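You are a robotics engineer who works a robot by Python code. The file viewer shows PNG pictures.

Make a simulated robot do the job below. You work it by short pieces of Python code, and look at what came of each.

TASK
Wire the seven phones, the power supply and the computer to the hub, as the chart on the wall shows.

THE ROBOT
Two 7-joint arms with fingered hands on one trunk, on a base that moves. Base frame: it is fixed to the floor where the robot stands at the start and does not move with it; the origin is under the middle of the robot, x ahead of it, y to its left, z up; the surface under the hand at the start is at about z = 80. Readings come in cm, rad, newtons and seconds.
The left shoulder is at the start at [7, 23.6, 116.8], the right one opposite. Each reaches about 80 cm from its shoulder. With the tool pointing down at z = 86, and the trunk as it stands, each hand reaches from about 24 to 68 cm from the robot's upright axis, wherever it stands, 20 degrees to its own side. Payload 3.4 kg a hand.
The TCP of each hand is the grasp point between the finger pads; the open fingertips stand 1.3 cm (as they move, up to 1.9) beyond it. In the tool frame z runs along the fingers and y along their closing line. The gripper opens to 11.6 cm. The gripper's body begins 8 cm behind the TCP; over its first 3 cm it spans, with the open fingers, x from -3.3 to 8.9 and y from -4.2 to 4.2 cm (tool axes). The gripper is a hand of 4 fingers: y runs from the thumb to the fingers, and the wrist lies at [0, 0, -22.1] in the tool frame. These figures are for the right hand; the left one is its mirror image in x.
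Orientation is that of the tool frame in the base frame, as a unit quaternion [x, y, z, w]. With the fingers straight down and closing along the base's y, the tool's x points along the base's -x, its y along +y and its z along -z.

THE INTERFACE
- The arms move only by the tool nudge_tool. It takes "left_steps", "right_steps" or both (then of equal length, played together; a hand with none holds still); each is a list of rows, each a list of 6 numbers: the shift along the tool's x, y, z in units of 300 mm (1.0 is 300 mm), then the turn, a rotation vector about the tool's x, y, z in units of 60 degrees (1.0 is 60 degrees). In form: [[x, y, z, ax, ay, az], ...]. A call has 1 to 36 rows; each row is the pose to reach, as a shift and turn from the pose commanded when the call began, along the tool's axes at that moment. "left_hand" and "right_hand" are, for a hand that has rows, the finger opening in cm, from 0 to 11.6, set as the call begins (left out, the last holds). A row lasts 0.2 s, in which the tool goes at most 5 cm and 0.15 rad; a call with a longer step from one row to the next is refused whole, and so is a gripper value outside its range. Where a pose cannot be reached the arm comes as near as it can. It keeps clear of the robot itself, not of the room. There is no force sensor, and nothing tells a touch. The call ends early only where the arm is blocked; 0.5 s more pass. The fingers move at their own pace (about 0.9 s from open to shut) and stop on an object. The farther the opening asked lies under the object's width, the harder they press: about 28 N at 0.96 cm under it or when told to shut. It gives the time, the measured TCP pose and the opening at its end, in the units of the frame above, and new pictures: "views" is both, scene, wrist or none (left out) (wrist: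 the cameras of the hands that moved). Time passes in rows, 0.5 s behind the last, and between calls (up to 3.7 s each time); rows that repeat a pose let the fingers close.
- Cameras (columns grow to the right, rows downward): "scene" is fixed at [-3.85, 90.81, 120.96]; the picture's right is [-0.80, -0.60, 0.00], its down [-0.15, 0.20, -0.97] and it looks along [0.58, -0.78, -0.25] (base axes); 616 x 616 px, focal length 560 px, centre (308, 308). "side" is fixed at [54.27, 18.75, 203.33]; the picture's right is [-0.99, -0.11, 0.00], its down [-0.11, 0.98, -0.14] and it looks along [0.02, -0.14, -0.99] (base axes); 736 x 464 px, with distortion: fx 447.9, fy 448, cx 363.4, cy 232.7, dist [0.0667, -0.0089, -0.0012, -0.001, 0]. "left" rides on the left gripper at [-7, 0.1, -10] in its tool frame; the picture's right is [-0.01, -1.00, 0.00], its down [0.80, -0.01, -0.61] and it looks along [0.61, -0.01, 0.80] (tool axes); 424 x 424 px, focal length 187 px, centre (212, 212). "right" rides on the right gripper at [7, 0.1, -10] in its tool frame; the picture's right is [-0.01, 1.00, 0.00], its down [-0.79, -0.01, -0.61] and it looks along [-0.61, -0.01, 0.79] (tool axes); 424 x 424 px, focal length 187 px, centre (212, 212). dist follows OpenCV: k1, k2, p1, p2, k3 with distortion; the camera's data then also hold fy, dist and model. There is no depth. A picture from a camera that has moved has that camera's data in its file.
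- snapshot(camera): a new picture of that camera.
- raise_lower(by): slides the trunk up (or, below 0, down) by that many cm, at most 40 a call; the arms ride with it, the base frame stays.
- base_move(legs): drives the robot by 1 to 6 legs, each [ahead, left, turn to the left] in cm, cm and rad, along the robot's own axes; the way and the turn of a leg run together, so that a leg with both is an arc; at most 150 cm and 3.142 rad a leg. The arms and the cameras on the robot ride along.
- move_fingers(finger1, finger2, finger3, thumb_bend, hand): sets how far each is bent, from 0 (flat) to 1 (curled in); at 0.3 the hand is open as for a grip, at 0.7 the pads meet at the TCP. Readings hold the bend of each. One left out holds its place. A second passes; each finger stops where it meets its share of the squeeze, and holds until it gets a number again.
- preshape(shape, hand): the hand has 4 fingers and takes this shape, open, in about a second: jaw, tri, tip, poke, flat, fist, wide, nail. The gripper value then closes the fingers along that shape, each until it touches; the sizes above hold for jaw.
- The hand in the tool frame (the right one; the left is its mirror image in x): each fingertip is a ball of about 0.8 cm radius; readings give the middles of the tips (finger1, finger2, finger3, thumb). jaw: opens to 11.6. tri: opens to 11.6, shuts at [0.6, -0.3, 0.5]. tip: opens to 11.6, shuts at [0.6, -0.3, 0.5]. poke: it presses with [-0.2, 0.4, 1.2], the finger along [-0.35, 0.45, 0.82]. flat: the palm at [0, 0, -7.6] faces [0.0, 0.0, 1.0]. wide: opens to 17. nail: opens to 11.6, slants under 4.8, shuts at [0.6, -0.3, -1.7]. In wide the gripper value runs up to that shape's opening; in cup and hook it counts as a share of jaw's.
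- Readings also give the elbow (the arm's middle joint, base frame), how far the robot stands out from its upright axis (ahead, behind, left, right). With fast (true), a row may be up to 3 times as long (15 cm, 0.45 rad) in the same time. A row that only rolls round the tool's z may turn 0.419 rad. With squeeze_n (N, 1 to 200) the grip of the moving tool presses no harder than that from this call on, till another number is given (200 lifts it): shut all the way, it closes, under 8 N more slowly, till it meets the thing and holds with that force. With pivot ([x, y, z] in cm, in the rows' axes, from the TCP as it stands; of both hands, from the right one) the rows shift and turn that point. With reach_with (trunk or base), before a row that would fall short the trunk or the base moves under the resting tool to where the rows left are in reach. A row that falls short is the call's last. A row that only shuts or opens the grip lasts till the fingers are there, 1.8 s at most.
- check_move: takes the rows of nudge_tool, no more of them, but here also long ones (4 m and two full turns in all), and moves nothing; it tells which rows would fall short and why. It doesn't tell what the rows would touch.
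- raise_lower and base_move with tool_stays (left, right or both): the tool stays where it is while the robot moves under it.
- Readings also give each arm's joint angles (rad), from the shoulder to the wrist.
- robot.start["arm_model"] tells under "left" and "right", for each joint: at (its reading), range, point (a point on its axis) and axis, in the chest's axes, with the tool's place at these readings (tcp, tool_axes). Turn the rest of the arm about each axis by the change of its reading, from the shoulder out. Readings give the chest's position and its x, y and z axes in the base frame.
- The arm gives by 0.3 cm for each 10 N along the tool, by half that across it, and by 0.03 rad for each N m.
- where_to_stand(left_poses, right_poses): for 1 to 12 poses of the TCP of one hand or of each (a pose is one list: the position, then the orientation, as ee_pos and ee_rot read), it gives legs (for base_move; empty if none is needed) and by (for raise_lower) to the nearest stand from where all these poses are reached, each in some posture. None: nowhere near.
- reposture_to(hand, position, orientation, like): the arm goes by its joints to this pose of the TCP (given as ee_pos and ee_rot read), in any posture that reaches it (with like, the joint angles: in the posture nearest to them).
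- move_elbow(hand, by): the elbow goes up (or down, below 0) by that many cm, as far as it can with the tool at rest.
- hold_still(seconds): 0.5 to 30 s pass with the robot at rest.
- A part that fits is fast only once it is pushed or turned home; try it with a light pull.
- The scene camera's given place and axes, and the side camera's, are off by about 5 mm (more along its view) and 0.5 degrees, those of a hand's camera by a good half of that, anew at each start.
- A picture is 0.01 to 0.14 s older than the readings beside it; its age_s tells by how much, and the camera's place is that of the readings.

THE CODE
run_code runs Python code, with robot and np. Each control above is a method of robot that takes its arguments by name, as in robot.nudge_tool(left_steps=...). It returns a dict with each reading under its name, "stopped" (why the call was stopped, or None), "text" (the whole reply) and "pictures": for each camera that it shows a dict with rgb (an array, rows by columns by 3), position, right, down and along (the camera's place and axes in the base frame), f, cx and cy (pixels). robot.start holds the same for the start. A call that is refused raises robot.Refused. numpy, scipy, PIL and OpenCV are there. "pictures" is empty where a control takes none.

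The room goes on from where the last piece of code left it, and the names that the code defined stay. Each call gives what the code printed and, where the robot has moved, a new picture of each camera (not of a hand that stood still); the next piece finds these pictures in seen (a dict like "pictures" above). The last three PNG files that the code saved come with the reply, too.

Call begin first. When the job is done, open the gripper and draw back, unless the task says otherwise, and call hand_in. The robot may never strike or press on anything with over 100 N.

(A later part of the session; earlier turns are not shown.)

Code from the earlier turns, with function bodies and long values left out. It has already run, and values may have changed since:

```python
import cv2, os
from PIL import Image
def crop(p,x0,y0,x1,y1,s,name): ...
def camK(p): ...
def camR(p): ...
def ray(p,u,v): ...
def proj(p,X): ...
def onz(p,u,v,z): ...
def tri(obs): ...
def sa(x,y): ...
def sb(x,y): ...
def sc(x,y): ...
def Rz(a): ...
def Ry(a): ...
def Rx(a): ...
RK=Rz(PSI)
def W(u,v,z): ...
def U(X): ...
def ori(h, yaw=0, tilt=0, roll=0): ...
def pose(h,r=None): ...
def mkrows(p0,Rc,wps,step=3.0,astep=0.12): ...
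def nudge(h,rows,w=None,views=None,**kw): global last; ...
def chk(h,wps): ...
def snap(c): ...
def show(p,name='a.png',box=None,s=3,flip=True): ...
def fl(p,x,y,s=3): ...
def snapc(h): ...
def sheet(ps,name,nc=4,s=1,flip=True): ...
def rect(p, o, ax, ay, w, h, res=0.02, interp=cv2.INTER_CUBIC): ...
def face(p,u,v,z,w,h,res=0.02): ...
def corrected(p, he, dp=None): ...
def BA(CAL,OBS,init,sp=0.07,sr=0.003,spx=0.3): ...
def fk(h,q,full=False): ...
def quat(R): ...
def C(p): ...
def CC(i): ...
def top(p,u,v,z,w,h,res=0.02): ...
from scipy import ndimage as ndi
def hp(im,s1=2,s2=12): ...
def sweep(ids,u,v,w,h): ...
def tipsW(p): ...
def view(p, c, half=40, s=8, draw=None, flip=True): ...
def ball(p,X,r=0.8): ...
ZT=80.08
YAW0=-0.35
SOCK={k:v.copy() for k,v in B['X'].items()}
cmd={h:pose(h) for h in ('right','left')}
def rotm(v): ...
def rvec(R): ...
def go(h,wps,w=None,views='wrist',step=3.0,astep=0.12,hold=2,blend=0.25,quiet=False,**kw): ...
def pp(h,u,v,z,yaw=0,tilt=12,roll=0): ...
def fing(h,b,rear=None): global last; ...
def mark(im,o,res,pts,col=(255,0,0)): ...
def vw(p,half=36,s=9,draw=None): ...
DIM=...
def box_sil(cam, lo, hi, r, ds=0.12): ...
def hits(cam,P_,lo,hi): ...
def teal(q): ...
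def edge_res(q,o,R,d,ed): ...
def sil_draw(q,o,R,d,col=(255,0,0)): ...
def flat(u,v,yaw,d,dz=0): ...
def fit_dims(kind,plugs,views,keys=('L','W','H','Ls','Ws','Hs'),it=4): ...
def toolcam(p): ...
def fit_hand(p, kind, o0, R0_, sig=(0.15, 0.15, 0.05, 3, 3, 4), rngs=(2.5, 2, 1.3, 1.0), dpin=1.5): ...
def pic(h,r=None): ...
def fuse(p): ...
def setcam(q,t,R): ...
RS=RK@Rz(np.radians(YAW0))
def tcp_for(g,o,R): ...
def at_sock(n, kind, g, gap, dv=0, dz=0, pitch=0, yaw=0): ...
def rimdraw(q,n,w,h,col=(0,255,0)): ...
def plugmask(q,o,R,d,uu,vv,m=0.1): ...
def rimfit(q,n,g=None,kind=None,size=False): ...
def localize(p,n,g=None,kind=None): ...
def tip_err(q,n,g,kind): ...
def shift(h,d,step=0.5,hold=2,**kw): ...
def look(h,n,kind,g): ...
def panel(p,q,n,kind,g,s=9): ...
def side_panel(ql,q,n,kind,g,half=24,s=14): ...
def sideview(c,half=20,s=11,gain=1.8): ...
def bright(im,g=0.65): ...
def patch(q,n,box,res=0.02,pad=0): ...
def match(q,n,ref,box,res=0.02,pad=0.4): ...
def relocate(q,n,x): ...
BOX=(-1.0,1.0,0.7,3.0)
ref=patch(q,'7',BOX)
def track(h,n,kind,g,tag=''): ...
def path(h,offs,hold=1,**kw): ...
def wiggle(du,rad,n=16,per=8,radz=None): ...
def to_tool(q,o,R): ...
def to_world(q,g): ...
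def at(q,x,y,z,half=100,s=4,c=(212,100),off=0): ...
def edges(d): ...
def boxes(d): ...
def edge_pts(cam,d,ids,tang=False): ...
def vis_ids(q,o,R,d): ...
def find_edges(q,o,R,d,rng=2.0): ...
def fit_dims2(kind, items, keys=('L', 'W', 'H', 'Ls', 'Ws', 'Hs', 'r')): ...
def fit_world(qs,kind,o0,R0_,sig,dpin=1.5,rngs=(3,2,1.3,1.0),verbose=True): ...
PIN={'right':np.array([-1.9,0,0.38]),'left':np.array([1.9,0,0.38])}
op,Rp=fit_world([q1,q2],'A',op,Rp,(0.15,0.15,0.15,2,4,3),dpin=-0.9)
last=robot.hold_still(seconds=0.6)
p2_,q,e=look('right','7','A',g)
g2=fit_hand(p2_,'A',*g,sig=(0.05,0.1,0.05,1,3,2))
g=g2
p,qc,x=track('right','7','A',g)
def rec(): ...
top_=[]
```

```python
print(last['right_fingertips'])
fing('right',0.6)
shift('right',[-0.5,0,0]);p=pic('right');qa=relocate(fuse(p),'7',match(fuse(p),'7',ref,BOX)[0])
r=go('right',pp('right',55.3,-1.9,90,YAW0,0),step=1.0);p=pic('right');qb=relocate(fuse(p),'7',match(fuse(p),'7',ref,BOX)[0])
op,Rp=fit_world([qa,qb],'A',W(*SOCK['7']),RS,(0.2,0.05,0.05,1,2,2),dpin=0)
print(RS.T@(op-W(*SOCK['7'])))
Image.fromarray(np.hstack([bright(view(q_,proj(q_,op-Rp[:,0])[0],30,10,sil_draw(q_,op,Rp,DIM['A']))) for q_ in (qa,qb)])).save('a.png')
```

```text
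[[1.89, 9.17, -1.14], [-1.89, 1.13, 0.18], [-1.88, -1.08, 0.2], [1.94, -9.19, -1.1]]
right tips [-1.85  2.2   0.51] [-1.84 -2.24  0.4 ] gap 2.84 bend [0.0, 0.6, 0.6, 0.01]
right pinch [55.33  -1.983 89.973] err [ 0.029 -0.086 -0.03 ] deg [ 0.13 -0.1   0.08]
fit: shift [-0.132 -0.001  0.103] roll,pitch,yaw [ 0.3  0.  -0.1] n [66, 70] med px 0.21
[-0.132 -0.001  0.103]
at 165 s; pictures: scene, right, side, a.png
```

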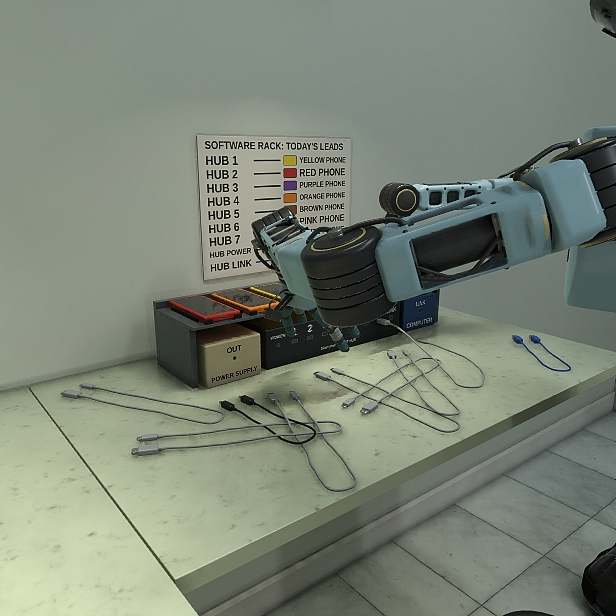

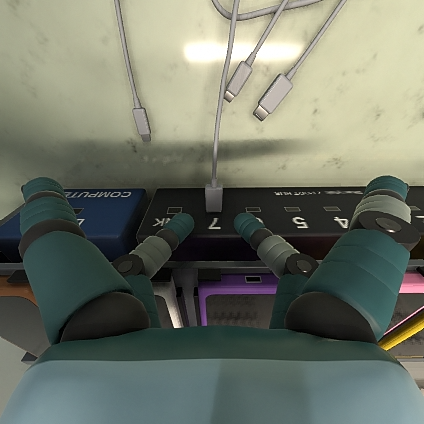

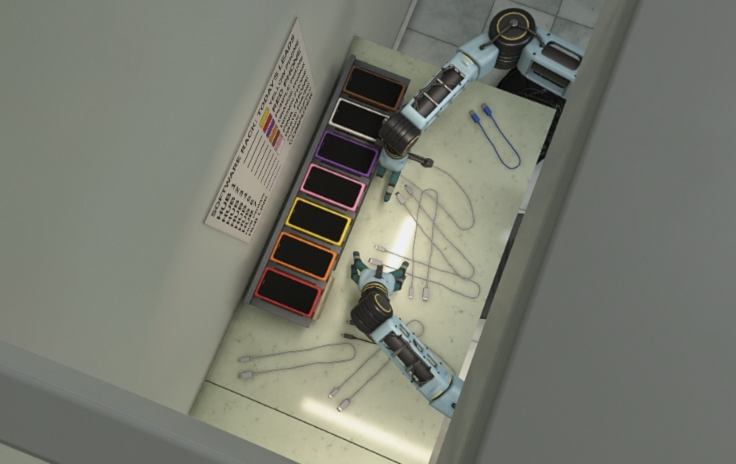

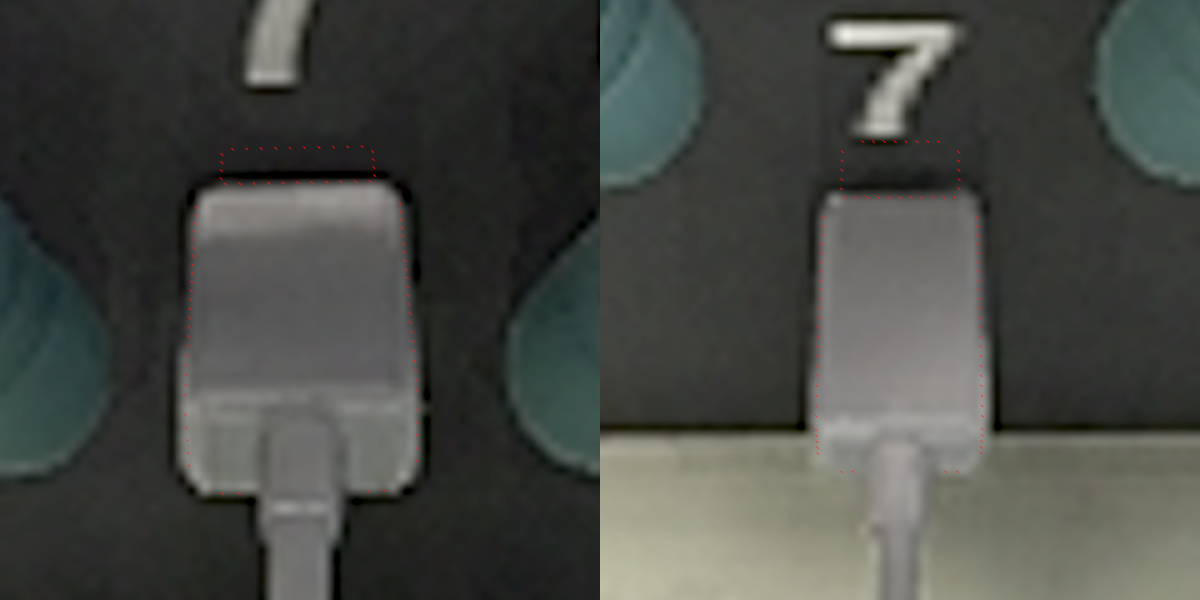

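```python
def lagread(tag):
    p=pic('right');q0=fuse(p);qc=setcam(q0,*cmd['right']);x,_=match(qc,'7',ref,BOX)
    t=np.array(last['right_fingertips'])
    print(tag,'read-cmd',(RS.T@(q0['tcp'][0]-cmd['right'][0])).round(2),'img',(-x).round(2),'front gap',round(t[1,1]-t[2,1]-1.6,2),'z',t[1:3,2].mean().round(2),'rear gap',round(t[0,1]-t[3,1]-1.6,2))
    top_.append(bright(view(qc,(214,215),30,5.5)))
top_=[]
s7=SOCK['7']
go('right',[pp('right',s7[0]-2.1,s7[1],88,YAW0,12),pp('right',s7[0]-1.9,s7[1],s7[2]+0.05,YAW0,12)],step=1.0);lagread('open')
fing('right',0.85);shift('right',[0,0,0]);lagread('shut')
shift('right',[-0.2,0,0]);lagread('pull .2')
shift('right',[0.2+0.4,0,0],step=0.3);lagread('push .4')
shift('right',[0.25,0,0],step=0.3);lagread('push .65')
fing('right',0.6);shift('right',[-0.65,0,0]);lagread('open')
Image.fromarray(np.hstack(top_)).save('a.png')
```

```text
right pinch [55.794 -1.993 84.796] err [ 0.032 -0.063 -0.114] deg [-0.27 -0.09 -0.03]
open read-cmd [ 0.03  0.04 -0.13] img [-0.01 -0.06] front gap 2.84 z 0.51 rear gap 16.76
right tips [-1.94  1.33  0.3 ] [-1.88 -1.34  0.33] gap 1.07 bend [0.0, 0.67, 0.67, 0.01]
shut read-cmd [ 0.03  0.03 -0.09] img [ 0.   -0.09] front gap 1.07 z 0.32 rear gap 16.76
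pull .2 read-cmd [ 0.19  0.03 -0.09] img [ 0.01 -0.01] front gap 1.16 z 0.32 rear gap 16.76
push .4 read-cmd [-0.21  0.18  0.  ] img [ 0.07 -0.13] front gap 1.18 z 0.28 rear gap 16.76
push .65 read-cmd [-0.3   0.01 -0.  ] img [ 0.06 -0.17] front gap 1.1 z 0.3 rear gap 16.76
right tips [-1.94  2.38  0.37] [-1.87 -2.35  0.45] gap 3.13 bend [0.0, 0.6, 0.6, 0.01]
open read-cmd [-0.01  0.04  0.11] img [0.06 0.11] front gap 3.06 z 0.44 rear gap 16.76
at 173 s; pictures: scene, right, side, a.png
```

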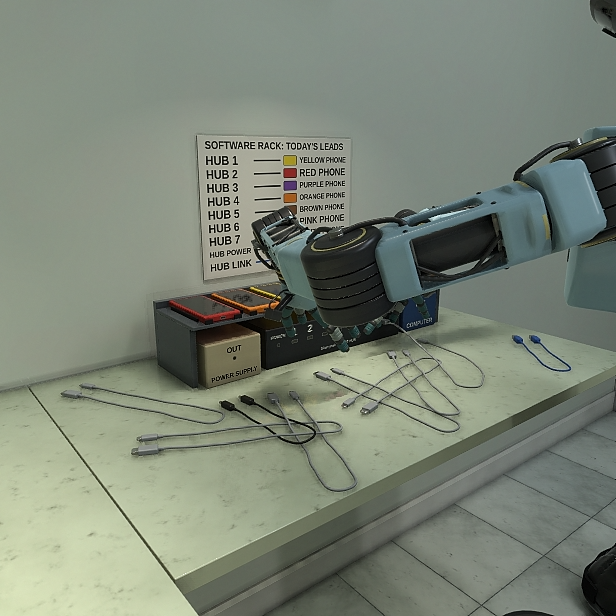

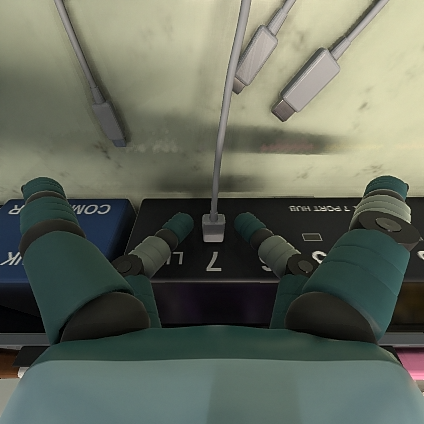

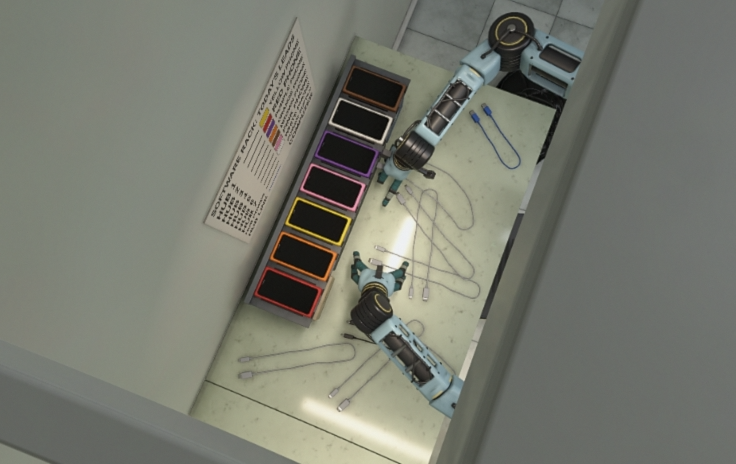

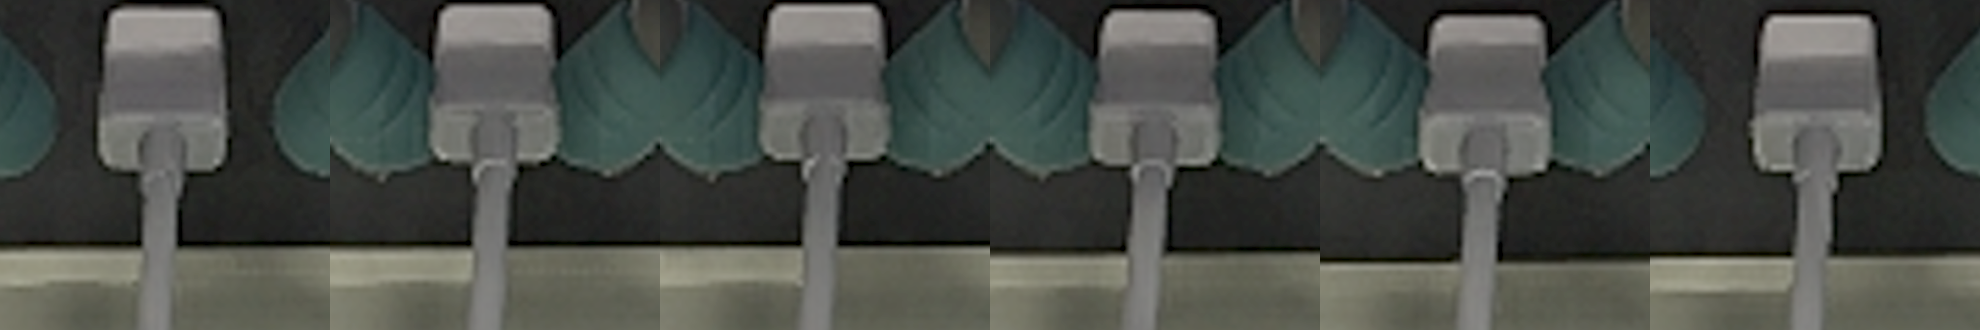

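```python
top_=[]
go('right',pp('right',s7[0]-1.9,s7[1],s7[2]-0.02,YAW0,8),w=2.8,step=1.0,hold=5);lagread('open')
shift('right',[0,0,0],w=0,hold=6);lagread('shut')
print(last['right_fingertips'],last['right_shape'],last['right_gripper_width'])
shift('right',[0.4,0,0],step=0.3);lagread('push .4')
shift('right',[0.25,0,0],step=0.3);lagread('push .65')
shift('right',[-0.4,0,0],step=0.3);shift('right',[-0.25,0,0],w=2.8,hold=4);lagread('open')
Image.fromarray(np.hstack(top_)).save('a.png')
```

```text
right pinch [55.622 -1.76  84.831] err [-0.14   0.17  -0.009] deg [ 0.21 -0.08 -0.05]
open read-cmd [-0.01  0.02 -0.04] img [-0.03  0.  ] front gap 2.18 z 0.48 rear gap 2.72
shut read-cmd [-0.01  0.03 -0.07] img [-0.02 -0.02] front gap 0.91 z 0.43 rear gap -0.54
[[1.94, 0.63, 0.54], [-1.88, 1.2, 0.46], [-1.85, -1.31, 0.4], [1.84, -0.43, 0.48]] jaw 0.0
push .4 read-cmd [-0.22 -0.06  0.04] img [-0.03 -0.14] front gap 0.91 z 0.43 rear gap -0.54
push .65 read-cmd [-0.42  0.05  0.09] img [-0.   -0.26] front gap 0.91 z 0.43 rear gap -0.54
open read-cmd [ 0.01 -0.02  0.05] img [-0.05  0.02] front gap 2.95 z 0.5 rear gap 2.76
at 181 s; pictures: scene, right, side, a.png
```

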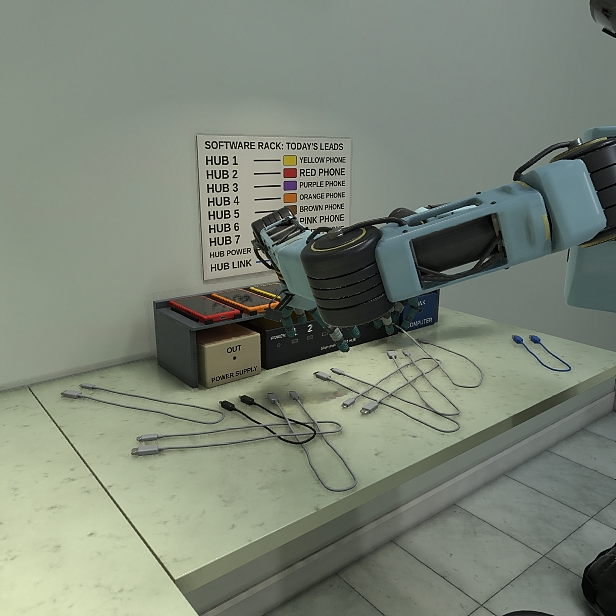

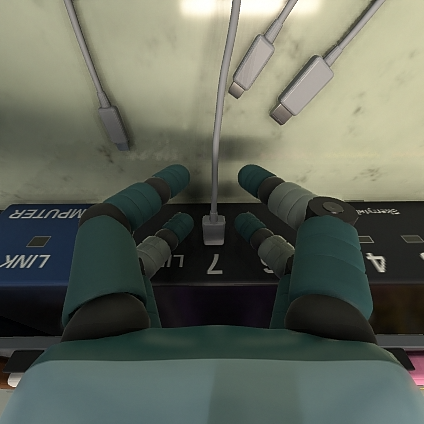

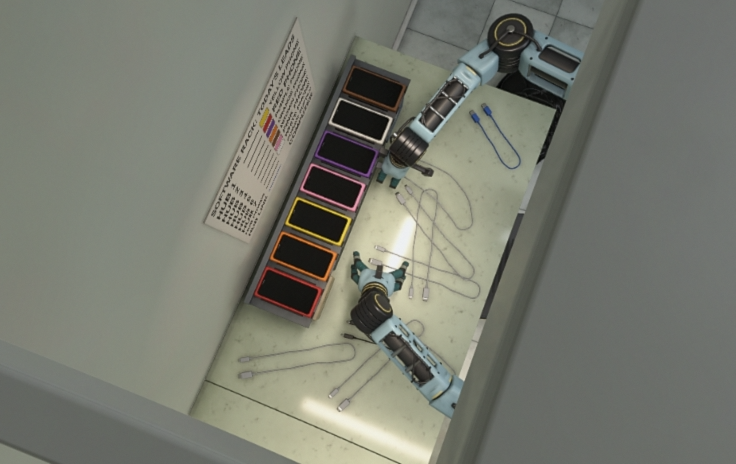

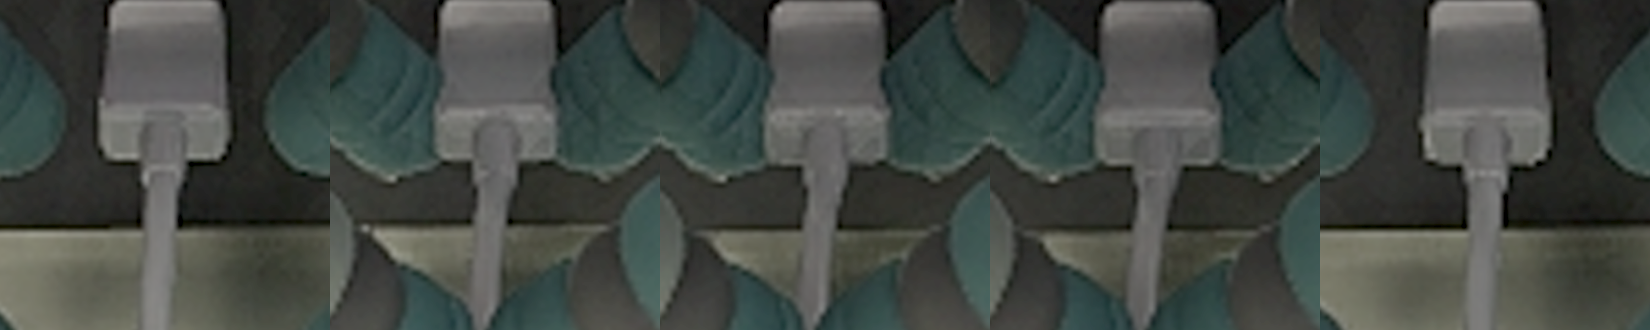

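```python
top_=[]
go('right',pp('right',s7[0]-1.9,s7[1],s7[2]+0.33,YAW0,12),step=1.0,hold=3);lagread('open')
fing('right',0.85);fing('right',None,0.85);shift('right',[0,0,0]);lagread('shut')
print(last['right_fingertips'])
shift('right',[0.4,0,0],step=0.3);lagread('push .4')
shift('right',[0.25,0,0],step=0.3);lagread('push .65')
shift('right',[-0.4,0,0],step=0.3);fing('right',0.6,0.55);shift('right',[-0.25,0,0]);lagread('open')
Image.fromarray(np.hstack(top_)).save('a.png')
```

```text
right pinch [55.808 -1.899 85.213] err [0.046 0.034 0.026] deg [-0.28  0.02 -0.14]
open read-cmd [0.   0.04 0.05] img [ 0.01 -0.05] front gap 2.94 z 0.48 rear gap 2.76
right tips [-1.92  1.29  0.27] [-1.91 -1.36  0.32] gap 1.05 bend [0.6, 0.67, 0.67, 0.61]
right tips [-1.9   1.41  0.36] [-1.91 -1.31  0.23] gap 1.12 bend [0.69, 0.67, 0.67, 0.8]
shut read-cmd [0.03 0.02 0.03] img [-0.03 -0.05] front gap 1.12 z 0.3 rear gap -0.36
[[1.9, 1.25, 0.2], [-1.9, 1.41, 0.36], [-1.91, -1.31, 0.23], [1.96, 0.01, -0.13]]
push .4 read-cmd [-0.28  0.03  0.01] img [-0.03 -0.16] front gap 1.12 z 0.3 rear gap -0.45
push .65 read-cmd [-0.42 -0.04  0.09] img [-0.03 -0.21] front gap 0.96 z 0.26 rear gap -0.45
right tips [-1.87  2.31  0.41] [-1.9  -2.33  0.34] gap 3.04 bend [0.55, 0.6, 0.6, 0.55]
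open read-cmd [ 0.11 -0.07  0.08] img [-0.06  0.02] front gap 3.04 z 0.38 rear gap 4.4
at 189 s; pictures: scene, right, side, a.png
```

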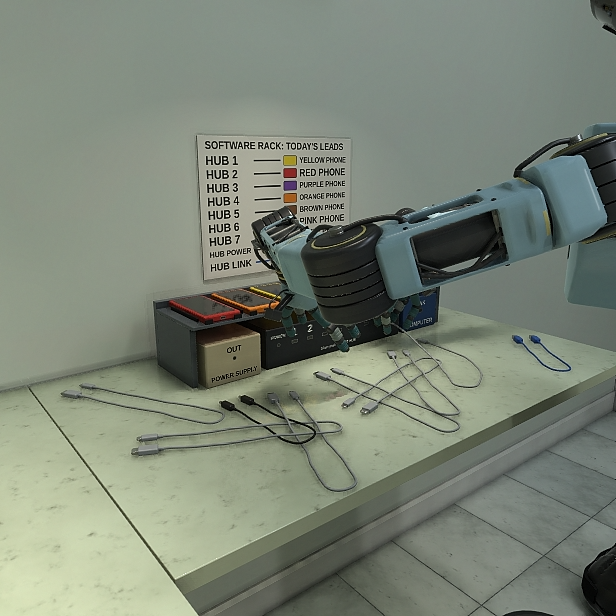

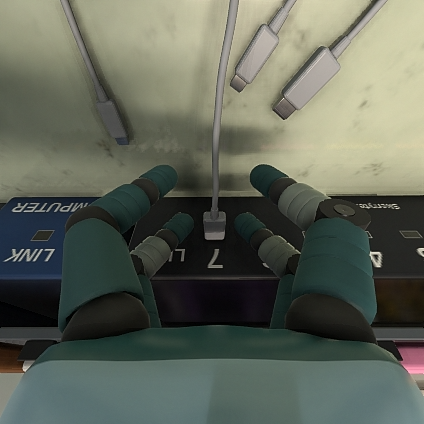

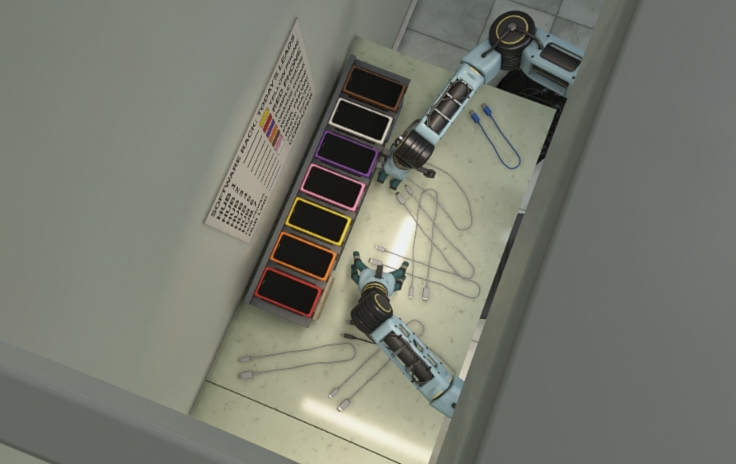

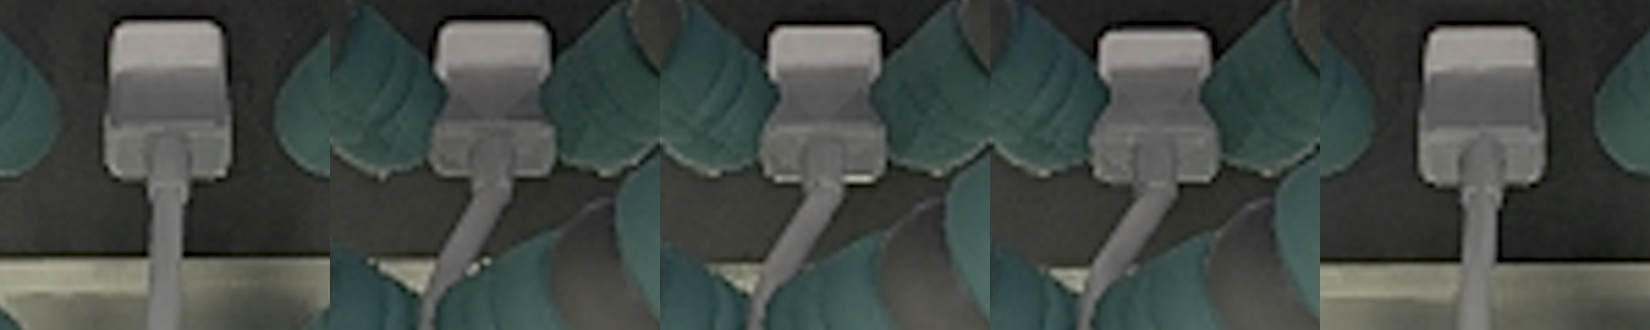

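```python
go('right',pp('right',53,-2,91,YAW0,12),step=1.5)
fing('right',0.62,0.0)
go('left',[pp('left',46,30,98,-45,15),pp('left',52,48,104,0,0)],step=3,astep=0.14);pL=fuse(pic('left'))
fing('left',0.62,0.0)
go('right',pp('right',50,2,104,0,-5));pR=fuse(pic('right'))
def gridtop(q,u,v,w,h,res=0.05,z=80.5,stepc=5):
    im=top(q,u,v,z,w,h,res).copy();ny,nx=im.shape[:2]
    for vv in np.arange(np.ceil((v-w/2)/stepc)*stepc,v+w/2,stepc):
        x=int(round((nx-1)/2-(vv-v)/res));cv2.line(im,(x,0),(x,8),(255,0,0),1);cv2.putText(im,'%g'%vv,(x-8,20),0,0.4,(255,0,0),1)
    for uu in np.arange(np.ceil((u-h/2)/stepc)*stepc,u+h/2,stepc):
        y=int(round((ny-1)/2-(uu-u)/res));cv2.line(im,(0,y),(8,y),(255,0,0),1);cv2.putText(im,'%g'%uu,(10,y+4),0,0.4,(255,0,0),1)
    return im
Image.fromarray(gridtop(pR,40,0,70,40,0.06)).save('a.png')
Image.fromarray(gridtop(pL,48,46,50,58,0.06)).save('b.png')
```

```text
right pinch [52.938 -1.921 91.18 ] err [-0.062  0.083  0.173] deg [-0.13 -0.19 -0.13]
right tips [-1.84  2.05  0.35] [-1.95 -2.03  0.41] gap 2.48 bend [0.23, 0.62, 0.62, 0.02]
left pinch [ 51.979  47.954 103.949] err [-0.021 -0.046 -0.05 ] deg [ 0.11  0.02 -0.03]
left tips [1.89 2.19 0.61] [ 1.99 -2.25  0.61] gap 2.84 bend [0.0, 0.6, 0.6, 0.0]
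right pinch [ 49.963   1.964 104.03 ] err [-0.038 -0.032  0.026] deg [ 0.13 -0.12 -0.16]
at 198 s; pictures: scene, right, left, side, a.png, b.png
```

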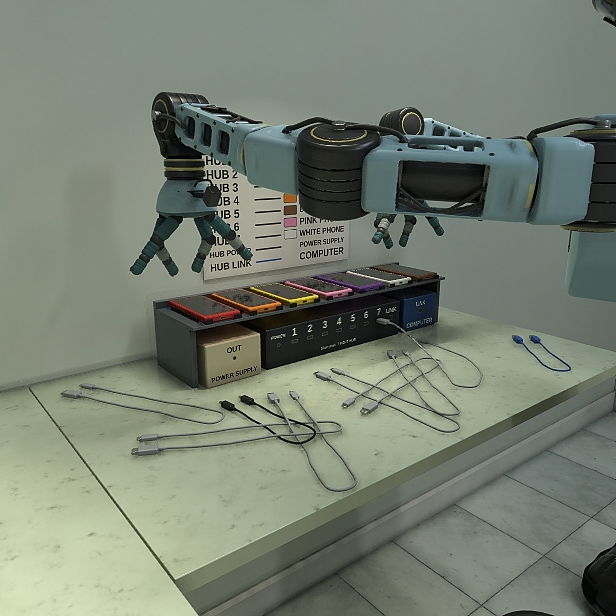

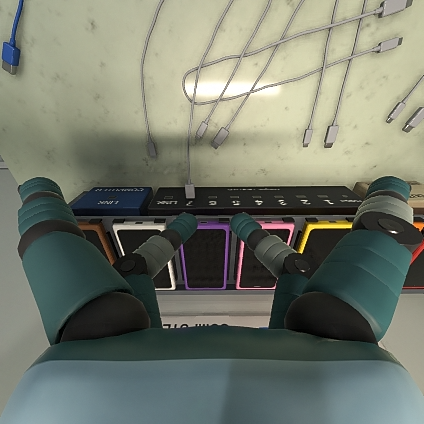

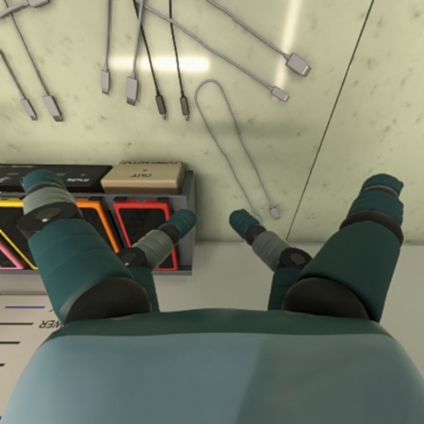

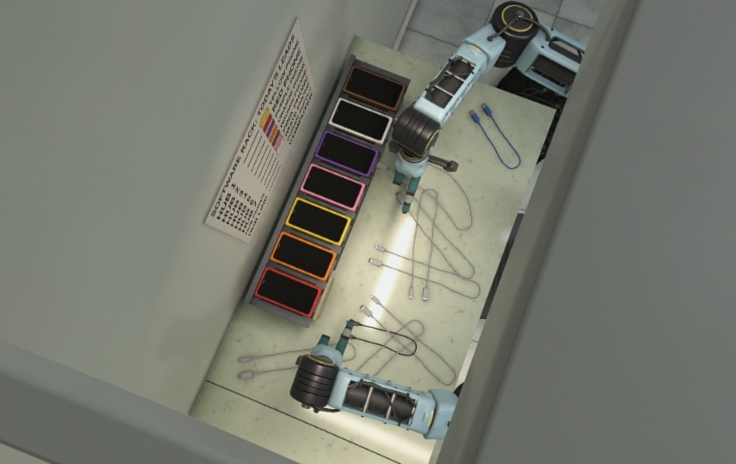

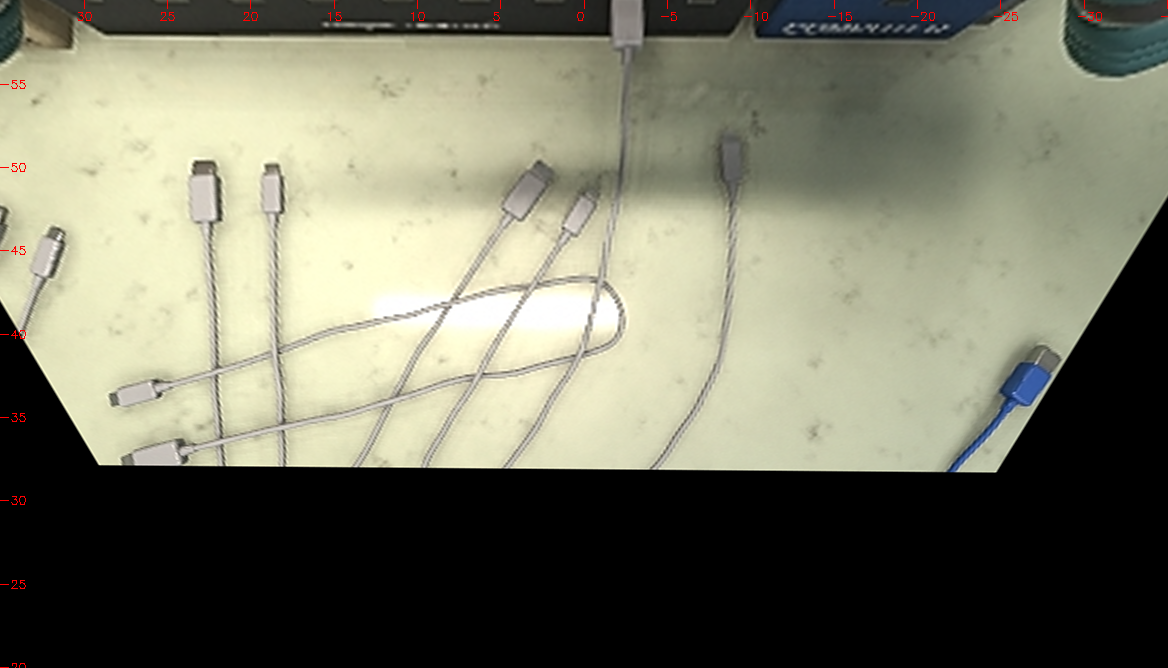

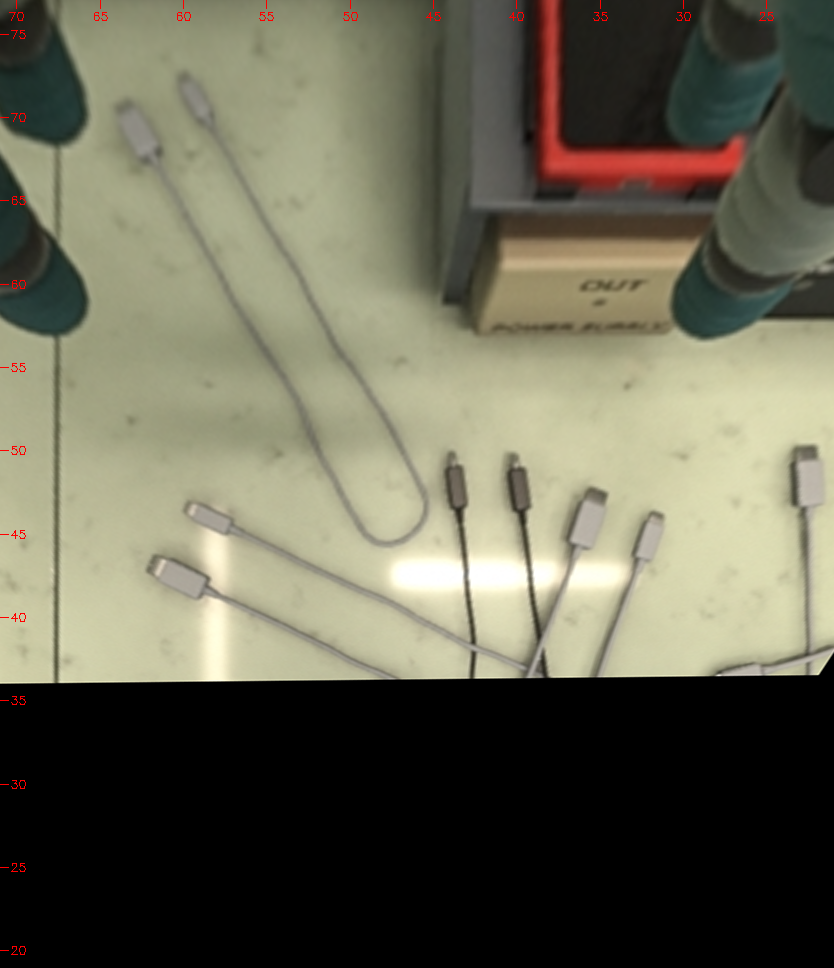

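```python
def search_flat(q,kind,u,v,yaw,rad=0.8,dy=12):
    d=DIM[kind];im=ndi.gaussian_filter(q['rgb'].astype(np.float32),(0.6,0.6,0));im=np.log(im+15)
    gx=cv2.Sobel(im,-1,1,0,ksize=3)/8;gy=cv2.Sobel(im,-1,0,1,ksize=3)/8;tm=teal(q).astype(np.float32)
    gs=np.arange(-rad,rad+.01,0.07);du,dv=np.meshgrid(gs,gs);sh=np.stack([du.ravel(),dv.ravel(),0*du.ravel()],1)@RK.T;best=(-1,)
    for y in np.arange(-dy,dy+.1,3):
        o,R=flat(u,v,yaw+y,d);ids=vis_ids(q,o,R,d);P_,n,T=edge_pts(R.T@(q['position']-o),d,ids,True);X=o+P_@R.T
        tv=proj(q,X+0.01*T@R.T)-proj(q,X);tv/=np.linalg.norm(tv,axis=1)[:,None]
        uv=(proj(q,(sh[:,None]+X[None]).reshape(-1,3))-0.5).reshape(len(sh),-1,2).astype(np.float32)
        f=lambda a:cv2.remap(a,uv[...,0],uv[...,1],cv2.INTER_LINEAR)
        G=np.linalg.norm(-f(gx)*tv[None,:,1,None]+f(gy)*tv[None,:,0,None],axis=2)*(1-f(tm))
        sc_=np.sqrt(np.minimum(G,0.3)).mean(1);j=sc_.argmax()
        if sc_[j]>best[0]:best=(sc_[j],u+du.ravel()[j],v+dv.ravel()[j],yaw+y)
    return best
def fit_flat(qs,kind,u,v,yaw,rad=0.8,dy=12,free=False):
    if rad>0: sc_,u,v,yaw=search_flat(qs[0],kind,u,v,yaw,rad,dy)
    o,R=fit_world(qs,kind,*flat(u,v,yaw,DIM[kind]),(0.3,0.3,0.1,10,5,5) if free else (0.3,0.3,0.002,0.05,0.05,5),rngs=(1.8,1.3,1.0),verbose=free)
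    a=U(o);y=np.degrees(np.arctan2(*(RK.T@R[:,0])[[1,0]]));return np.array([a[0],a[1],y]),(o,R)
DP={'A':1.75,'C':1.45}
def pinch_of(f,kind,dp=None):
    dp=dp or DP[kind];a=np.radians(f[2]);return f[0]-dp*np.cos(a),f[1]-dp*np.sin(a)
def pv_(q,o,R,kind,half=28,s=8): return bright(view(q,proj(q,o-R[:,0]*0.9)[0],half,s,sil_draw(q,o,R,DIM[kind])),0.8)
def save(ims,name='a.png'):
    H=max(i.shape[0] for i in ims);Image.fromarray(np.hstack([np.pad(i,((0,H-i.shape[0]),(0,0),(0,0))) for i in ims])).save(name)
TILT=12
def hover(h,kind,f,via=(),z=83.6,rad=0.8,dy=12,tilt=None,free=False):
    tilt=TILT if tilt is None else tilt
    r=go(h,list(via)+[pp(h,*pinch_of(f,kind),z+3.5,f[2],tilt),pp(h,*pinch_of(f,kind),z,f[2],tilt)],astep=0.14)
    q=fuse(pic(h));f2,(o,R)=fit_flat([q],kind,*f,rad=rad,dy=dy,free=free);print('plug',f2.round(2),'moved',(f2-f).round(2));save([pv_(q,o,R,kind,40,7)]);return f2
fing('right',0.63)
f=hover('right','A',np.array([49.3,2.81,-35.9]))
```

```text
right tips [-1.89  1.83  0.37] [-1.88 -1.84  0.36] gap 2.07 bend [0.0, 0.63, 0.63, 0.0]
right pinch [48.017  3.859 83.69 ] err [0.135 0.022 0.093] deg [-0.04  0.14  0.01]
plug [ 49.44   2.88 -36.48] moved [ 0.14  0.07 -0.58]
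at 201 s; pictures: scene, right, side, a.png
```

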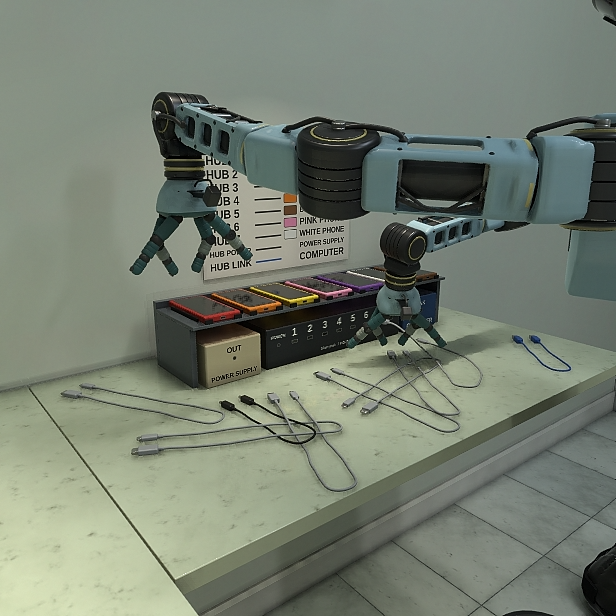

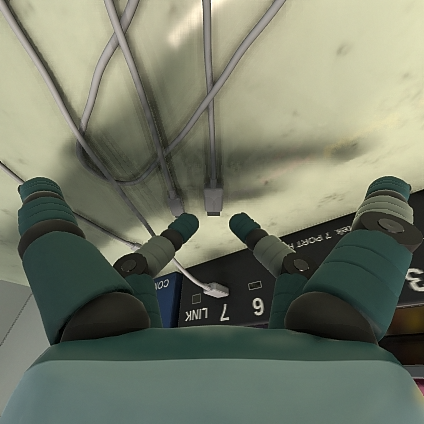

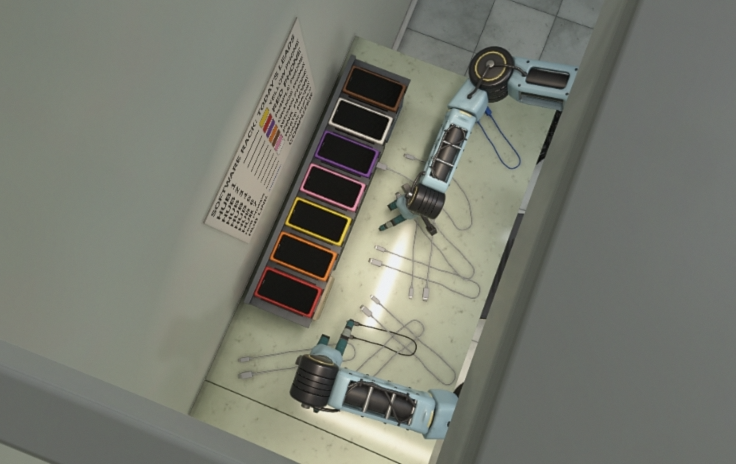

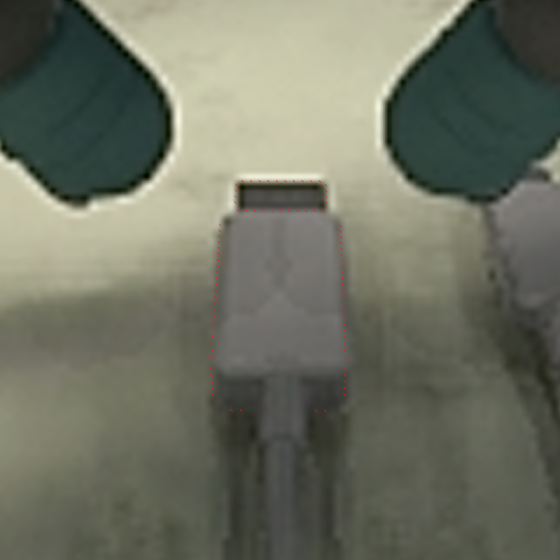

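```python
def rel(q,h,o,R):
    t,Rt=q['tcp'];return R.T@(t+Rt@PIN[h]-o)
def grab(h,kind,f,press=0.22,tilt=None,lift=4.3):
    tilt=TILT if tilt is None else tilt
    go(h,pp(h,*pinch_of(f,kind),81.7,f[2],tilt),step=0.8,quiet=True,blend=0.4)
    q=fuse(pic(h));f2,(o,R)=fit_flat([q],kind,*f,rad=0.3,dy=3);e=rel(q,h,o,R);print('pinch in plug frame',e.round(2),'yaw',f2[2].round(1))
    zz=(q['tcp'][0]+q['tcp'][1]@PIN[h])[2];t,Rc=cmd[h];zc=(t+Rc@PIN[h])[2]
    d=R@np.array([-DP[kind]-e[0],-e[1],0])*0.8;dz=ZT+0.8-(zz+zc)/2
    go(h,[(t+d+[0,0,dz+0.3],Rc),(t+d+[0,0,dz-press],Rc)],step=0.3,quiet=True,blend=0)
    q1=fuse(pic(h));f3,(o1,R1)=fit_flat([q1],kind,*f2,rad=0.3,dy=3);e1=rel(q1,h,o1,R1)
    fing(h,0.8);go(h,cmd[h],quiet=True,blend=0);q2=fuse(pic(h));f4,(o2,R2)=fit_flat([q2],kind,*f3,rad=0);e2=rel(q2,h,o2,R2)
    print('on table',e1.round(2),e2.round(2))
    g0=to_tool(q2,o2,R2)
    t,Rc=cmd[h];go(h,(t+[0,0,lift+press],Rc),step=0.8,quiet=True);p3=pic(h)
    g=fit_hand(p3,kind,*g0,sig=(0.1,0.1,0.02,1,3,2),dpin=DP[kind])
    ims=[bright(panel(q1,q1,'7',kind,to_tool(q1,o1,R1),8),.8),bright(panel(q2,q2,'7',kind,g0,8),.8),bright(panel(p3,p3,'7',kind,g,8),.8)]
    return g,ims
def cord(h,kind,g,b=0.735):
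    fing(h,None,0.55);fing(h,None,b);go(h,cmd[h],quiet=True,blend=0);p=pic(h);print('rear',p['tips'][[0,3]].ravel())
    g=fit_hand(p,kind,*g,sig=(0.05,0.1,0.02,1,3,2),dpin=DP[kind]);return g,bright(panel(p,p,'7',kind,g,8),.8)
g,ims=grab('right','A',f)
g,im=cord('right','A',g);save(ims+[im])
```

```text
pinch in plug frame [-1.68  0.13  1.18] yaw -35.2
right tips [-1.85  1.6   0.45] [-1.94 -1.15  0.4 ] gap 1.15 bend [0.0, 0.65, 0.68, 0.0]
on table [-1.78  0.01  0.6 ] [-1.89  0.19  0.59]
in hand: shift [-0.213 -0.002 -0.003] roll,pitch,yaw [-0.3  1.3 -4.2] n 10 med px 0.13
right tips [-1.9   0.9   0.36] [-1.9  -0.27  0.06] gap -0.43 bend [0.46, 0.7, 0.73, 0.55]
right tips [-1.9   0.9   0.36] [-1.9  -0.27  0.06] gap -0.43 bend [0.7, 0.7, 0.73, 0.72]
rear [ 1.92  0.69  0.3   1.88 -0.66  0.42]
in hand: shift [-0.007  0.007 -0.   ] roll,pitch,yaw [-0.3 -0.5  0.2] n 12 med px 0.16
at 212 s; pictures: scene, right, side, a.png
```

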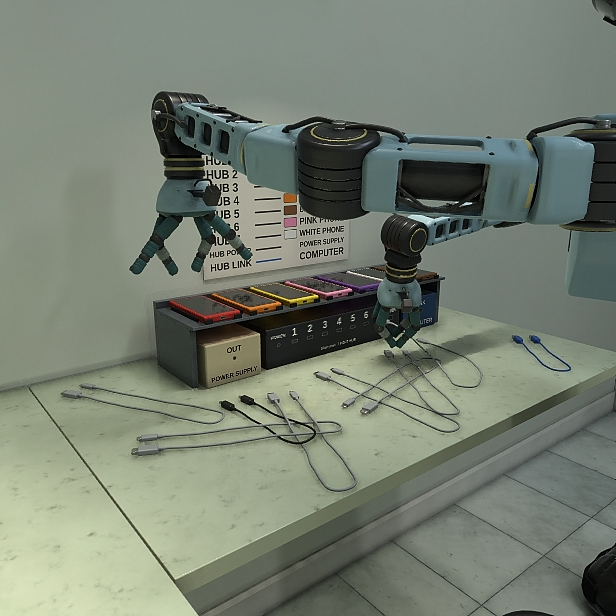

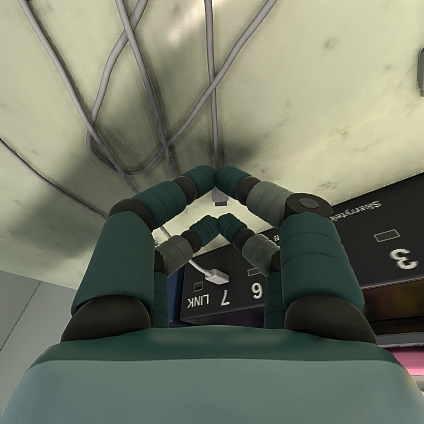

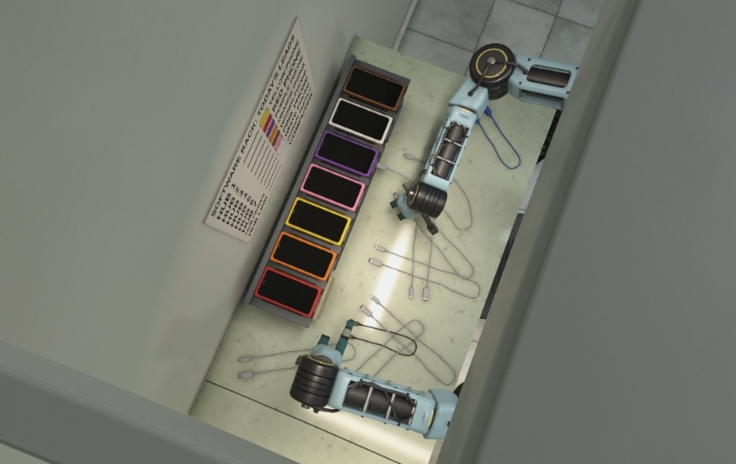

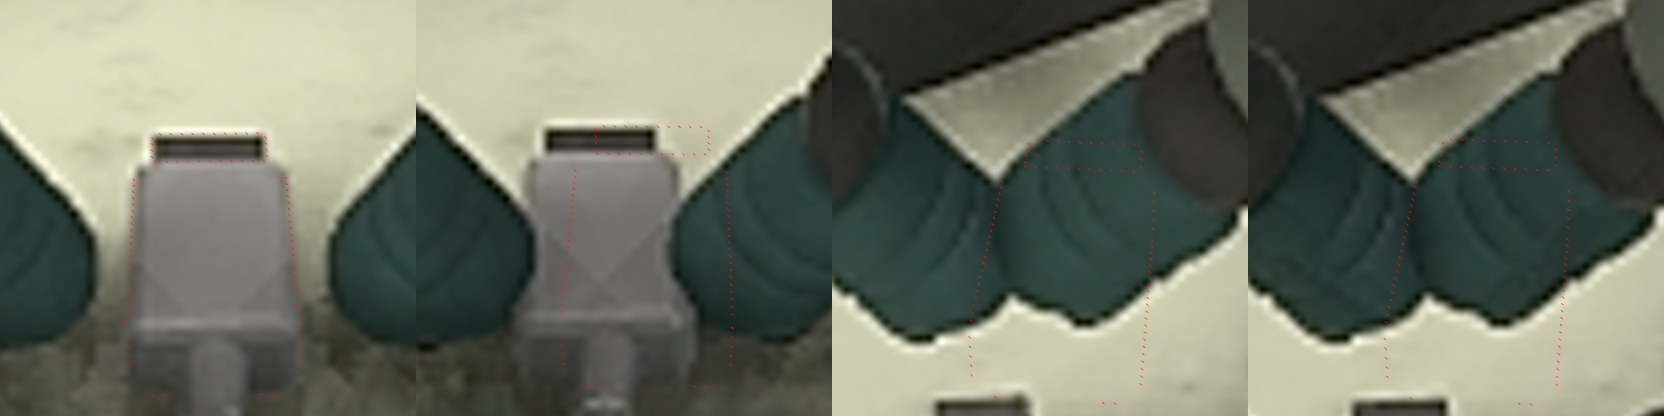

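```python
fing('right',0.63,0.0);fing('right',0.63,0.0)
TILT=14
f=hover('right','A',f)
def gap(h):
    t=np.array(last[h+'_fingertips']);return t[1,1]-t[2,1]-1.6
def down(h,kind,f,press=0.05,tilt=None,hb=1.0):
    tilt=TILT if tilt is None else tilt
    go(h,pp(h,*pinch_of(f,kind),81.8,f[2],tilt),step=0.8,quiet=True,blend=0.4)
    q=fuse(pic(h));f2,(o,R)=fit_flat([q],kind,*f,rad=0.3,dy=3);e=rel(q,h,o,R);print('pinch in plug frame',e.round(2),'yaw',f2[2].round(1))
    zz=(q['tcp'][0]+q['tcp'][1]@PIN[h])[2];t,Rc=cmd[h];zc=(t+Rc@PIN[h])[2]
    d=R@np.array([-DP[kind]-e[0],-e[1],0])*0.7;dz=ZT+hb-(zz+zc)/2
    go(h,[(t+d+[0,0,dz+0.3],Rc),(t+d+[0,0,dz-press],Rc)],step=0.3,quiet=True,blend=0)
    q1=fuse(pic(h));f3,(o1,R1)=fit_flat([q1],kind,*f2,rad=0.3,dy=3);print('down',rel(q1,h,o1,R1).round(2),'read-cmd z',(q1['tcp'][0]-cmd[h][0])[2].round(2))
    return f3,bright(panel(q1,q1,'7',kind,to_tool(q1,o1,R1),8),.8)
f,im=down('right','A',f);ims=[im]
for k in range(3):
    shift('right',[0,0,-0.12]);q1=fuse(pic('right'));f3,(o1,R1)=fit_flat([q1],'A',*f,rad=0.3,dy=3)
    print(rel(q1,'right',o1,R1).round(2),'read-cmd',(q1['tcp'][0]-cmd['right'][0]).round(2),np.degrees(U(rvec(q1['tcp'][1]@cmd['right'][1].T))).round(2),q1['tips'][:,2])
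    ims.append(bright(panel(q1,q1,'7','A',to_tool(q1,o1,R1),8),.8))
save(ims)
```

```text
right tips [-1.96  1.8   0.51] [-1.9  -1.8   0.55] gap 2.0 bend [0.32, 0.63, 0.63, 0.08]
right tips [-1.96  1.8   0.51] [-1.9  -1.8   0.55] gap 2.0 bend [0.03, 0.63, 0.63, 0.08]
right pinch [47.947  4.058 83.692] err [-0.085  0.14   0.091] deg [ 0.04 -0.06  0.09]
plug [ 49.78   3.38 -31.21] moved [0.35 0.51 5.27]
pinch in plug frame [-1.88 -0.03  1.17] yaw -31.1
down [-1.72  0.03  0.58] read-cmd z 0.02
[-1.75  0.03  0.6 ] read-cmd [-0.   -0.05  0.15] [-0.01 -0.3   0.02] [-1.06  0.53  0.44 -1.16]
[-1.75  0.11  0.54] read-cmd [-0.09 -0.08  0.21] [-0.1  -0.34  0.05] [-1.06  0.42  0.33 -1.16]
[-1.89  0.06  0.58] read-cmd [-0.03 -0.08  0.36] [-0.38 -0.4  -0.11] [-1.06  0.42  0.38 -1.16]
at 222 s; pictures: scene, right, side, a.png
```

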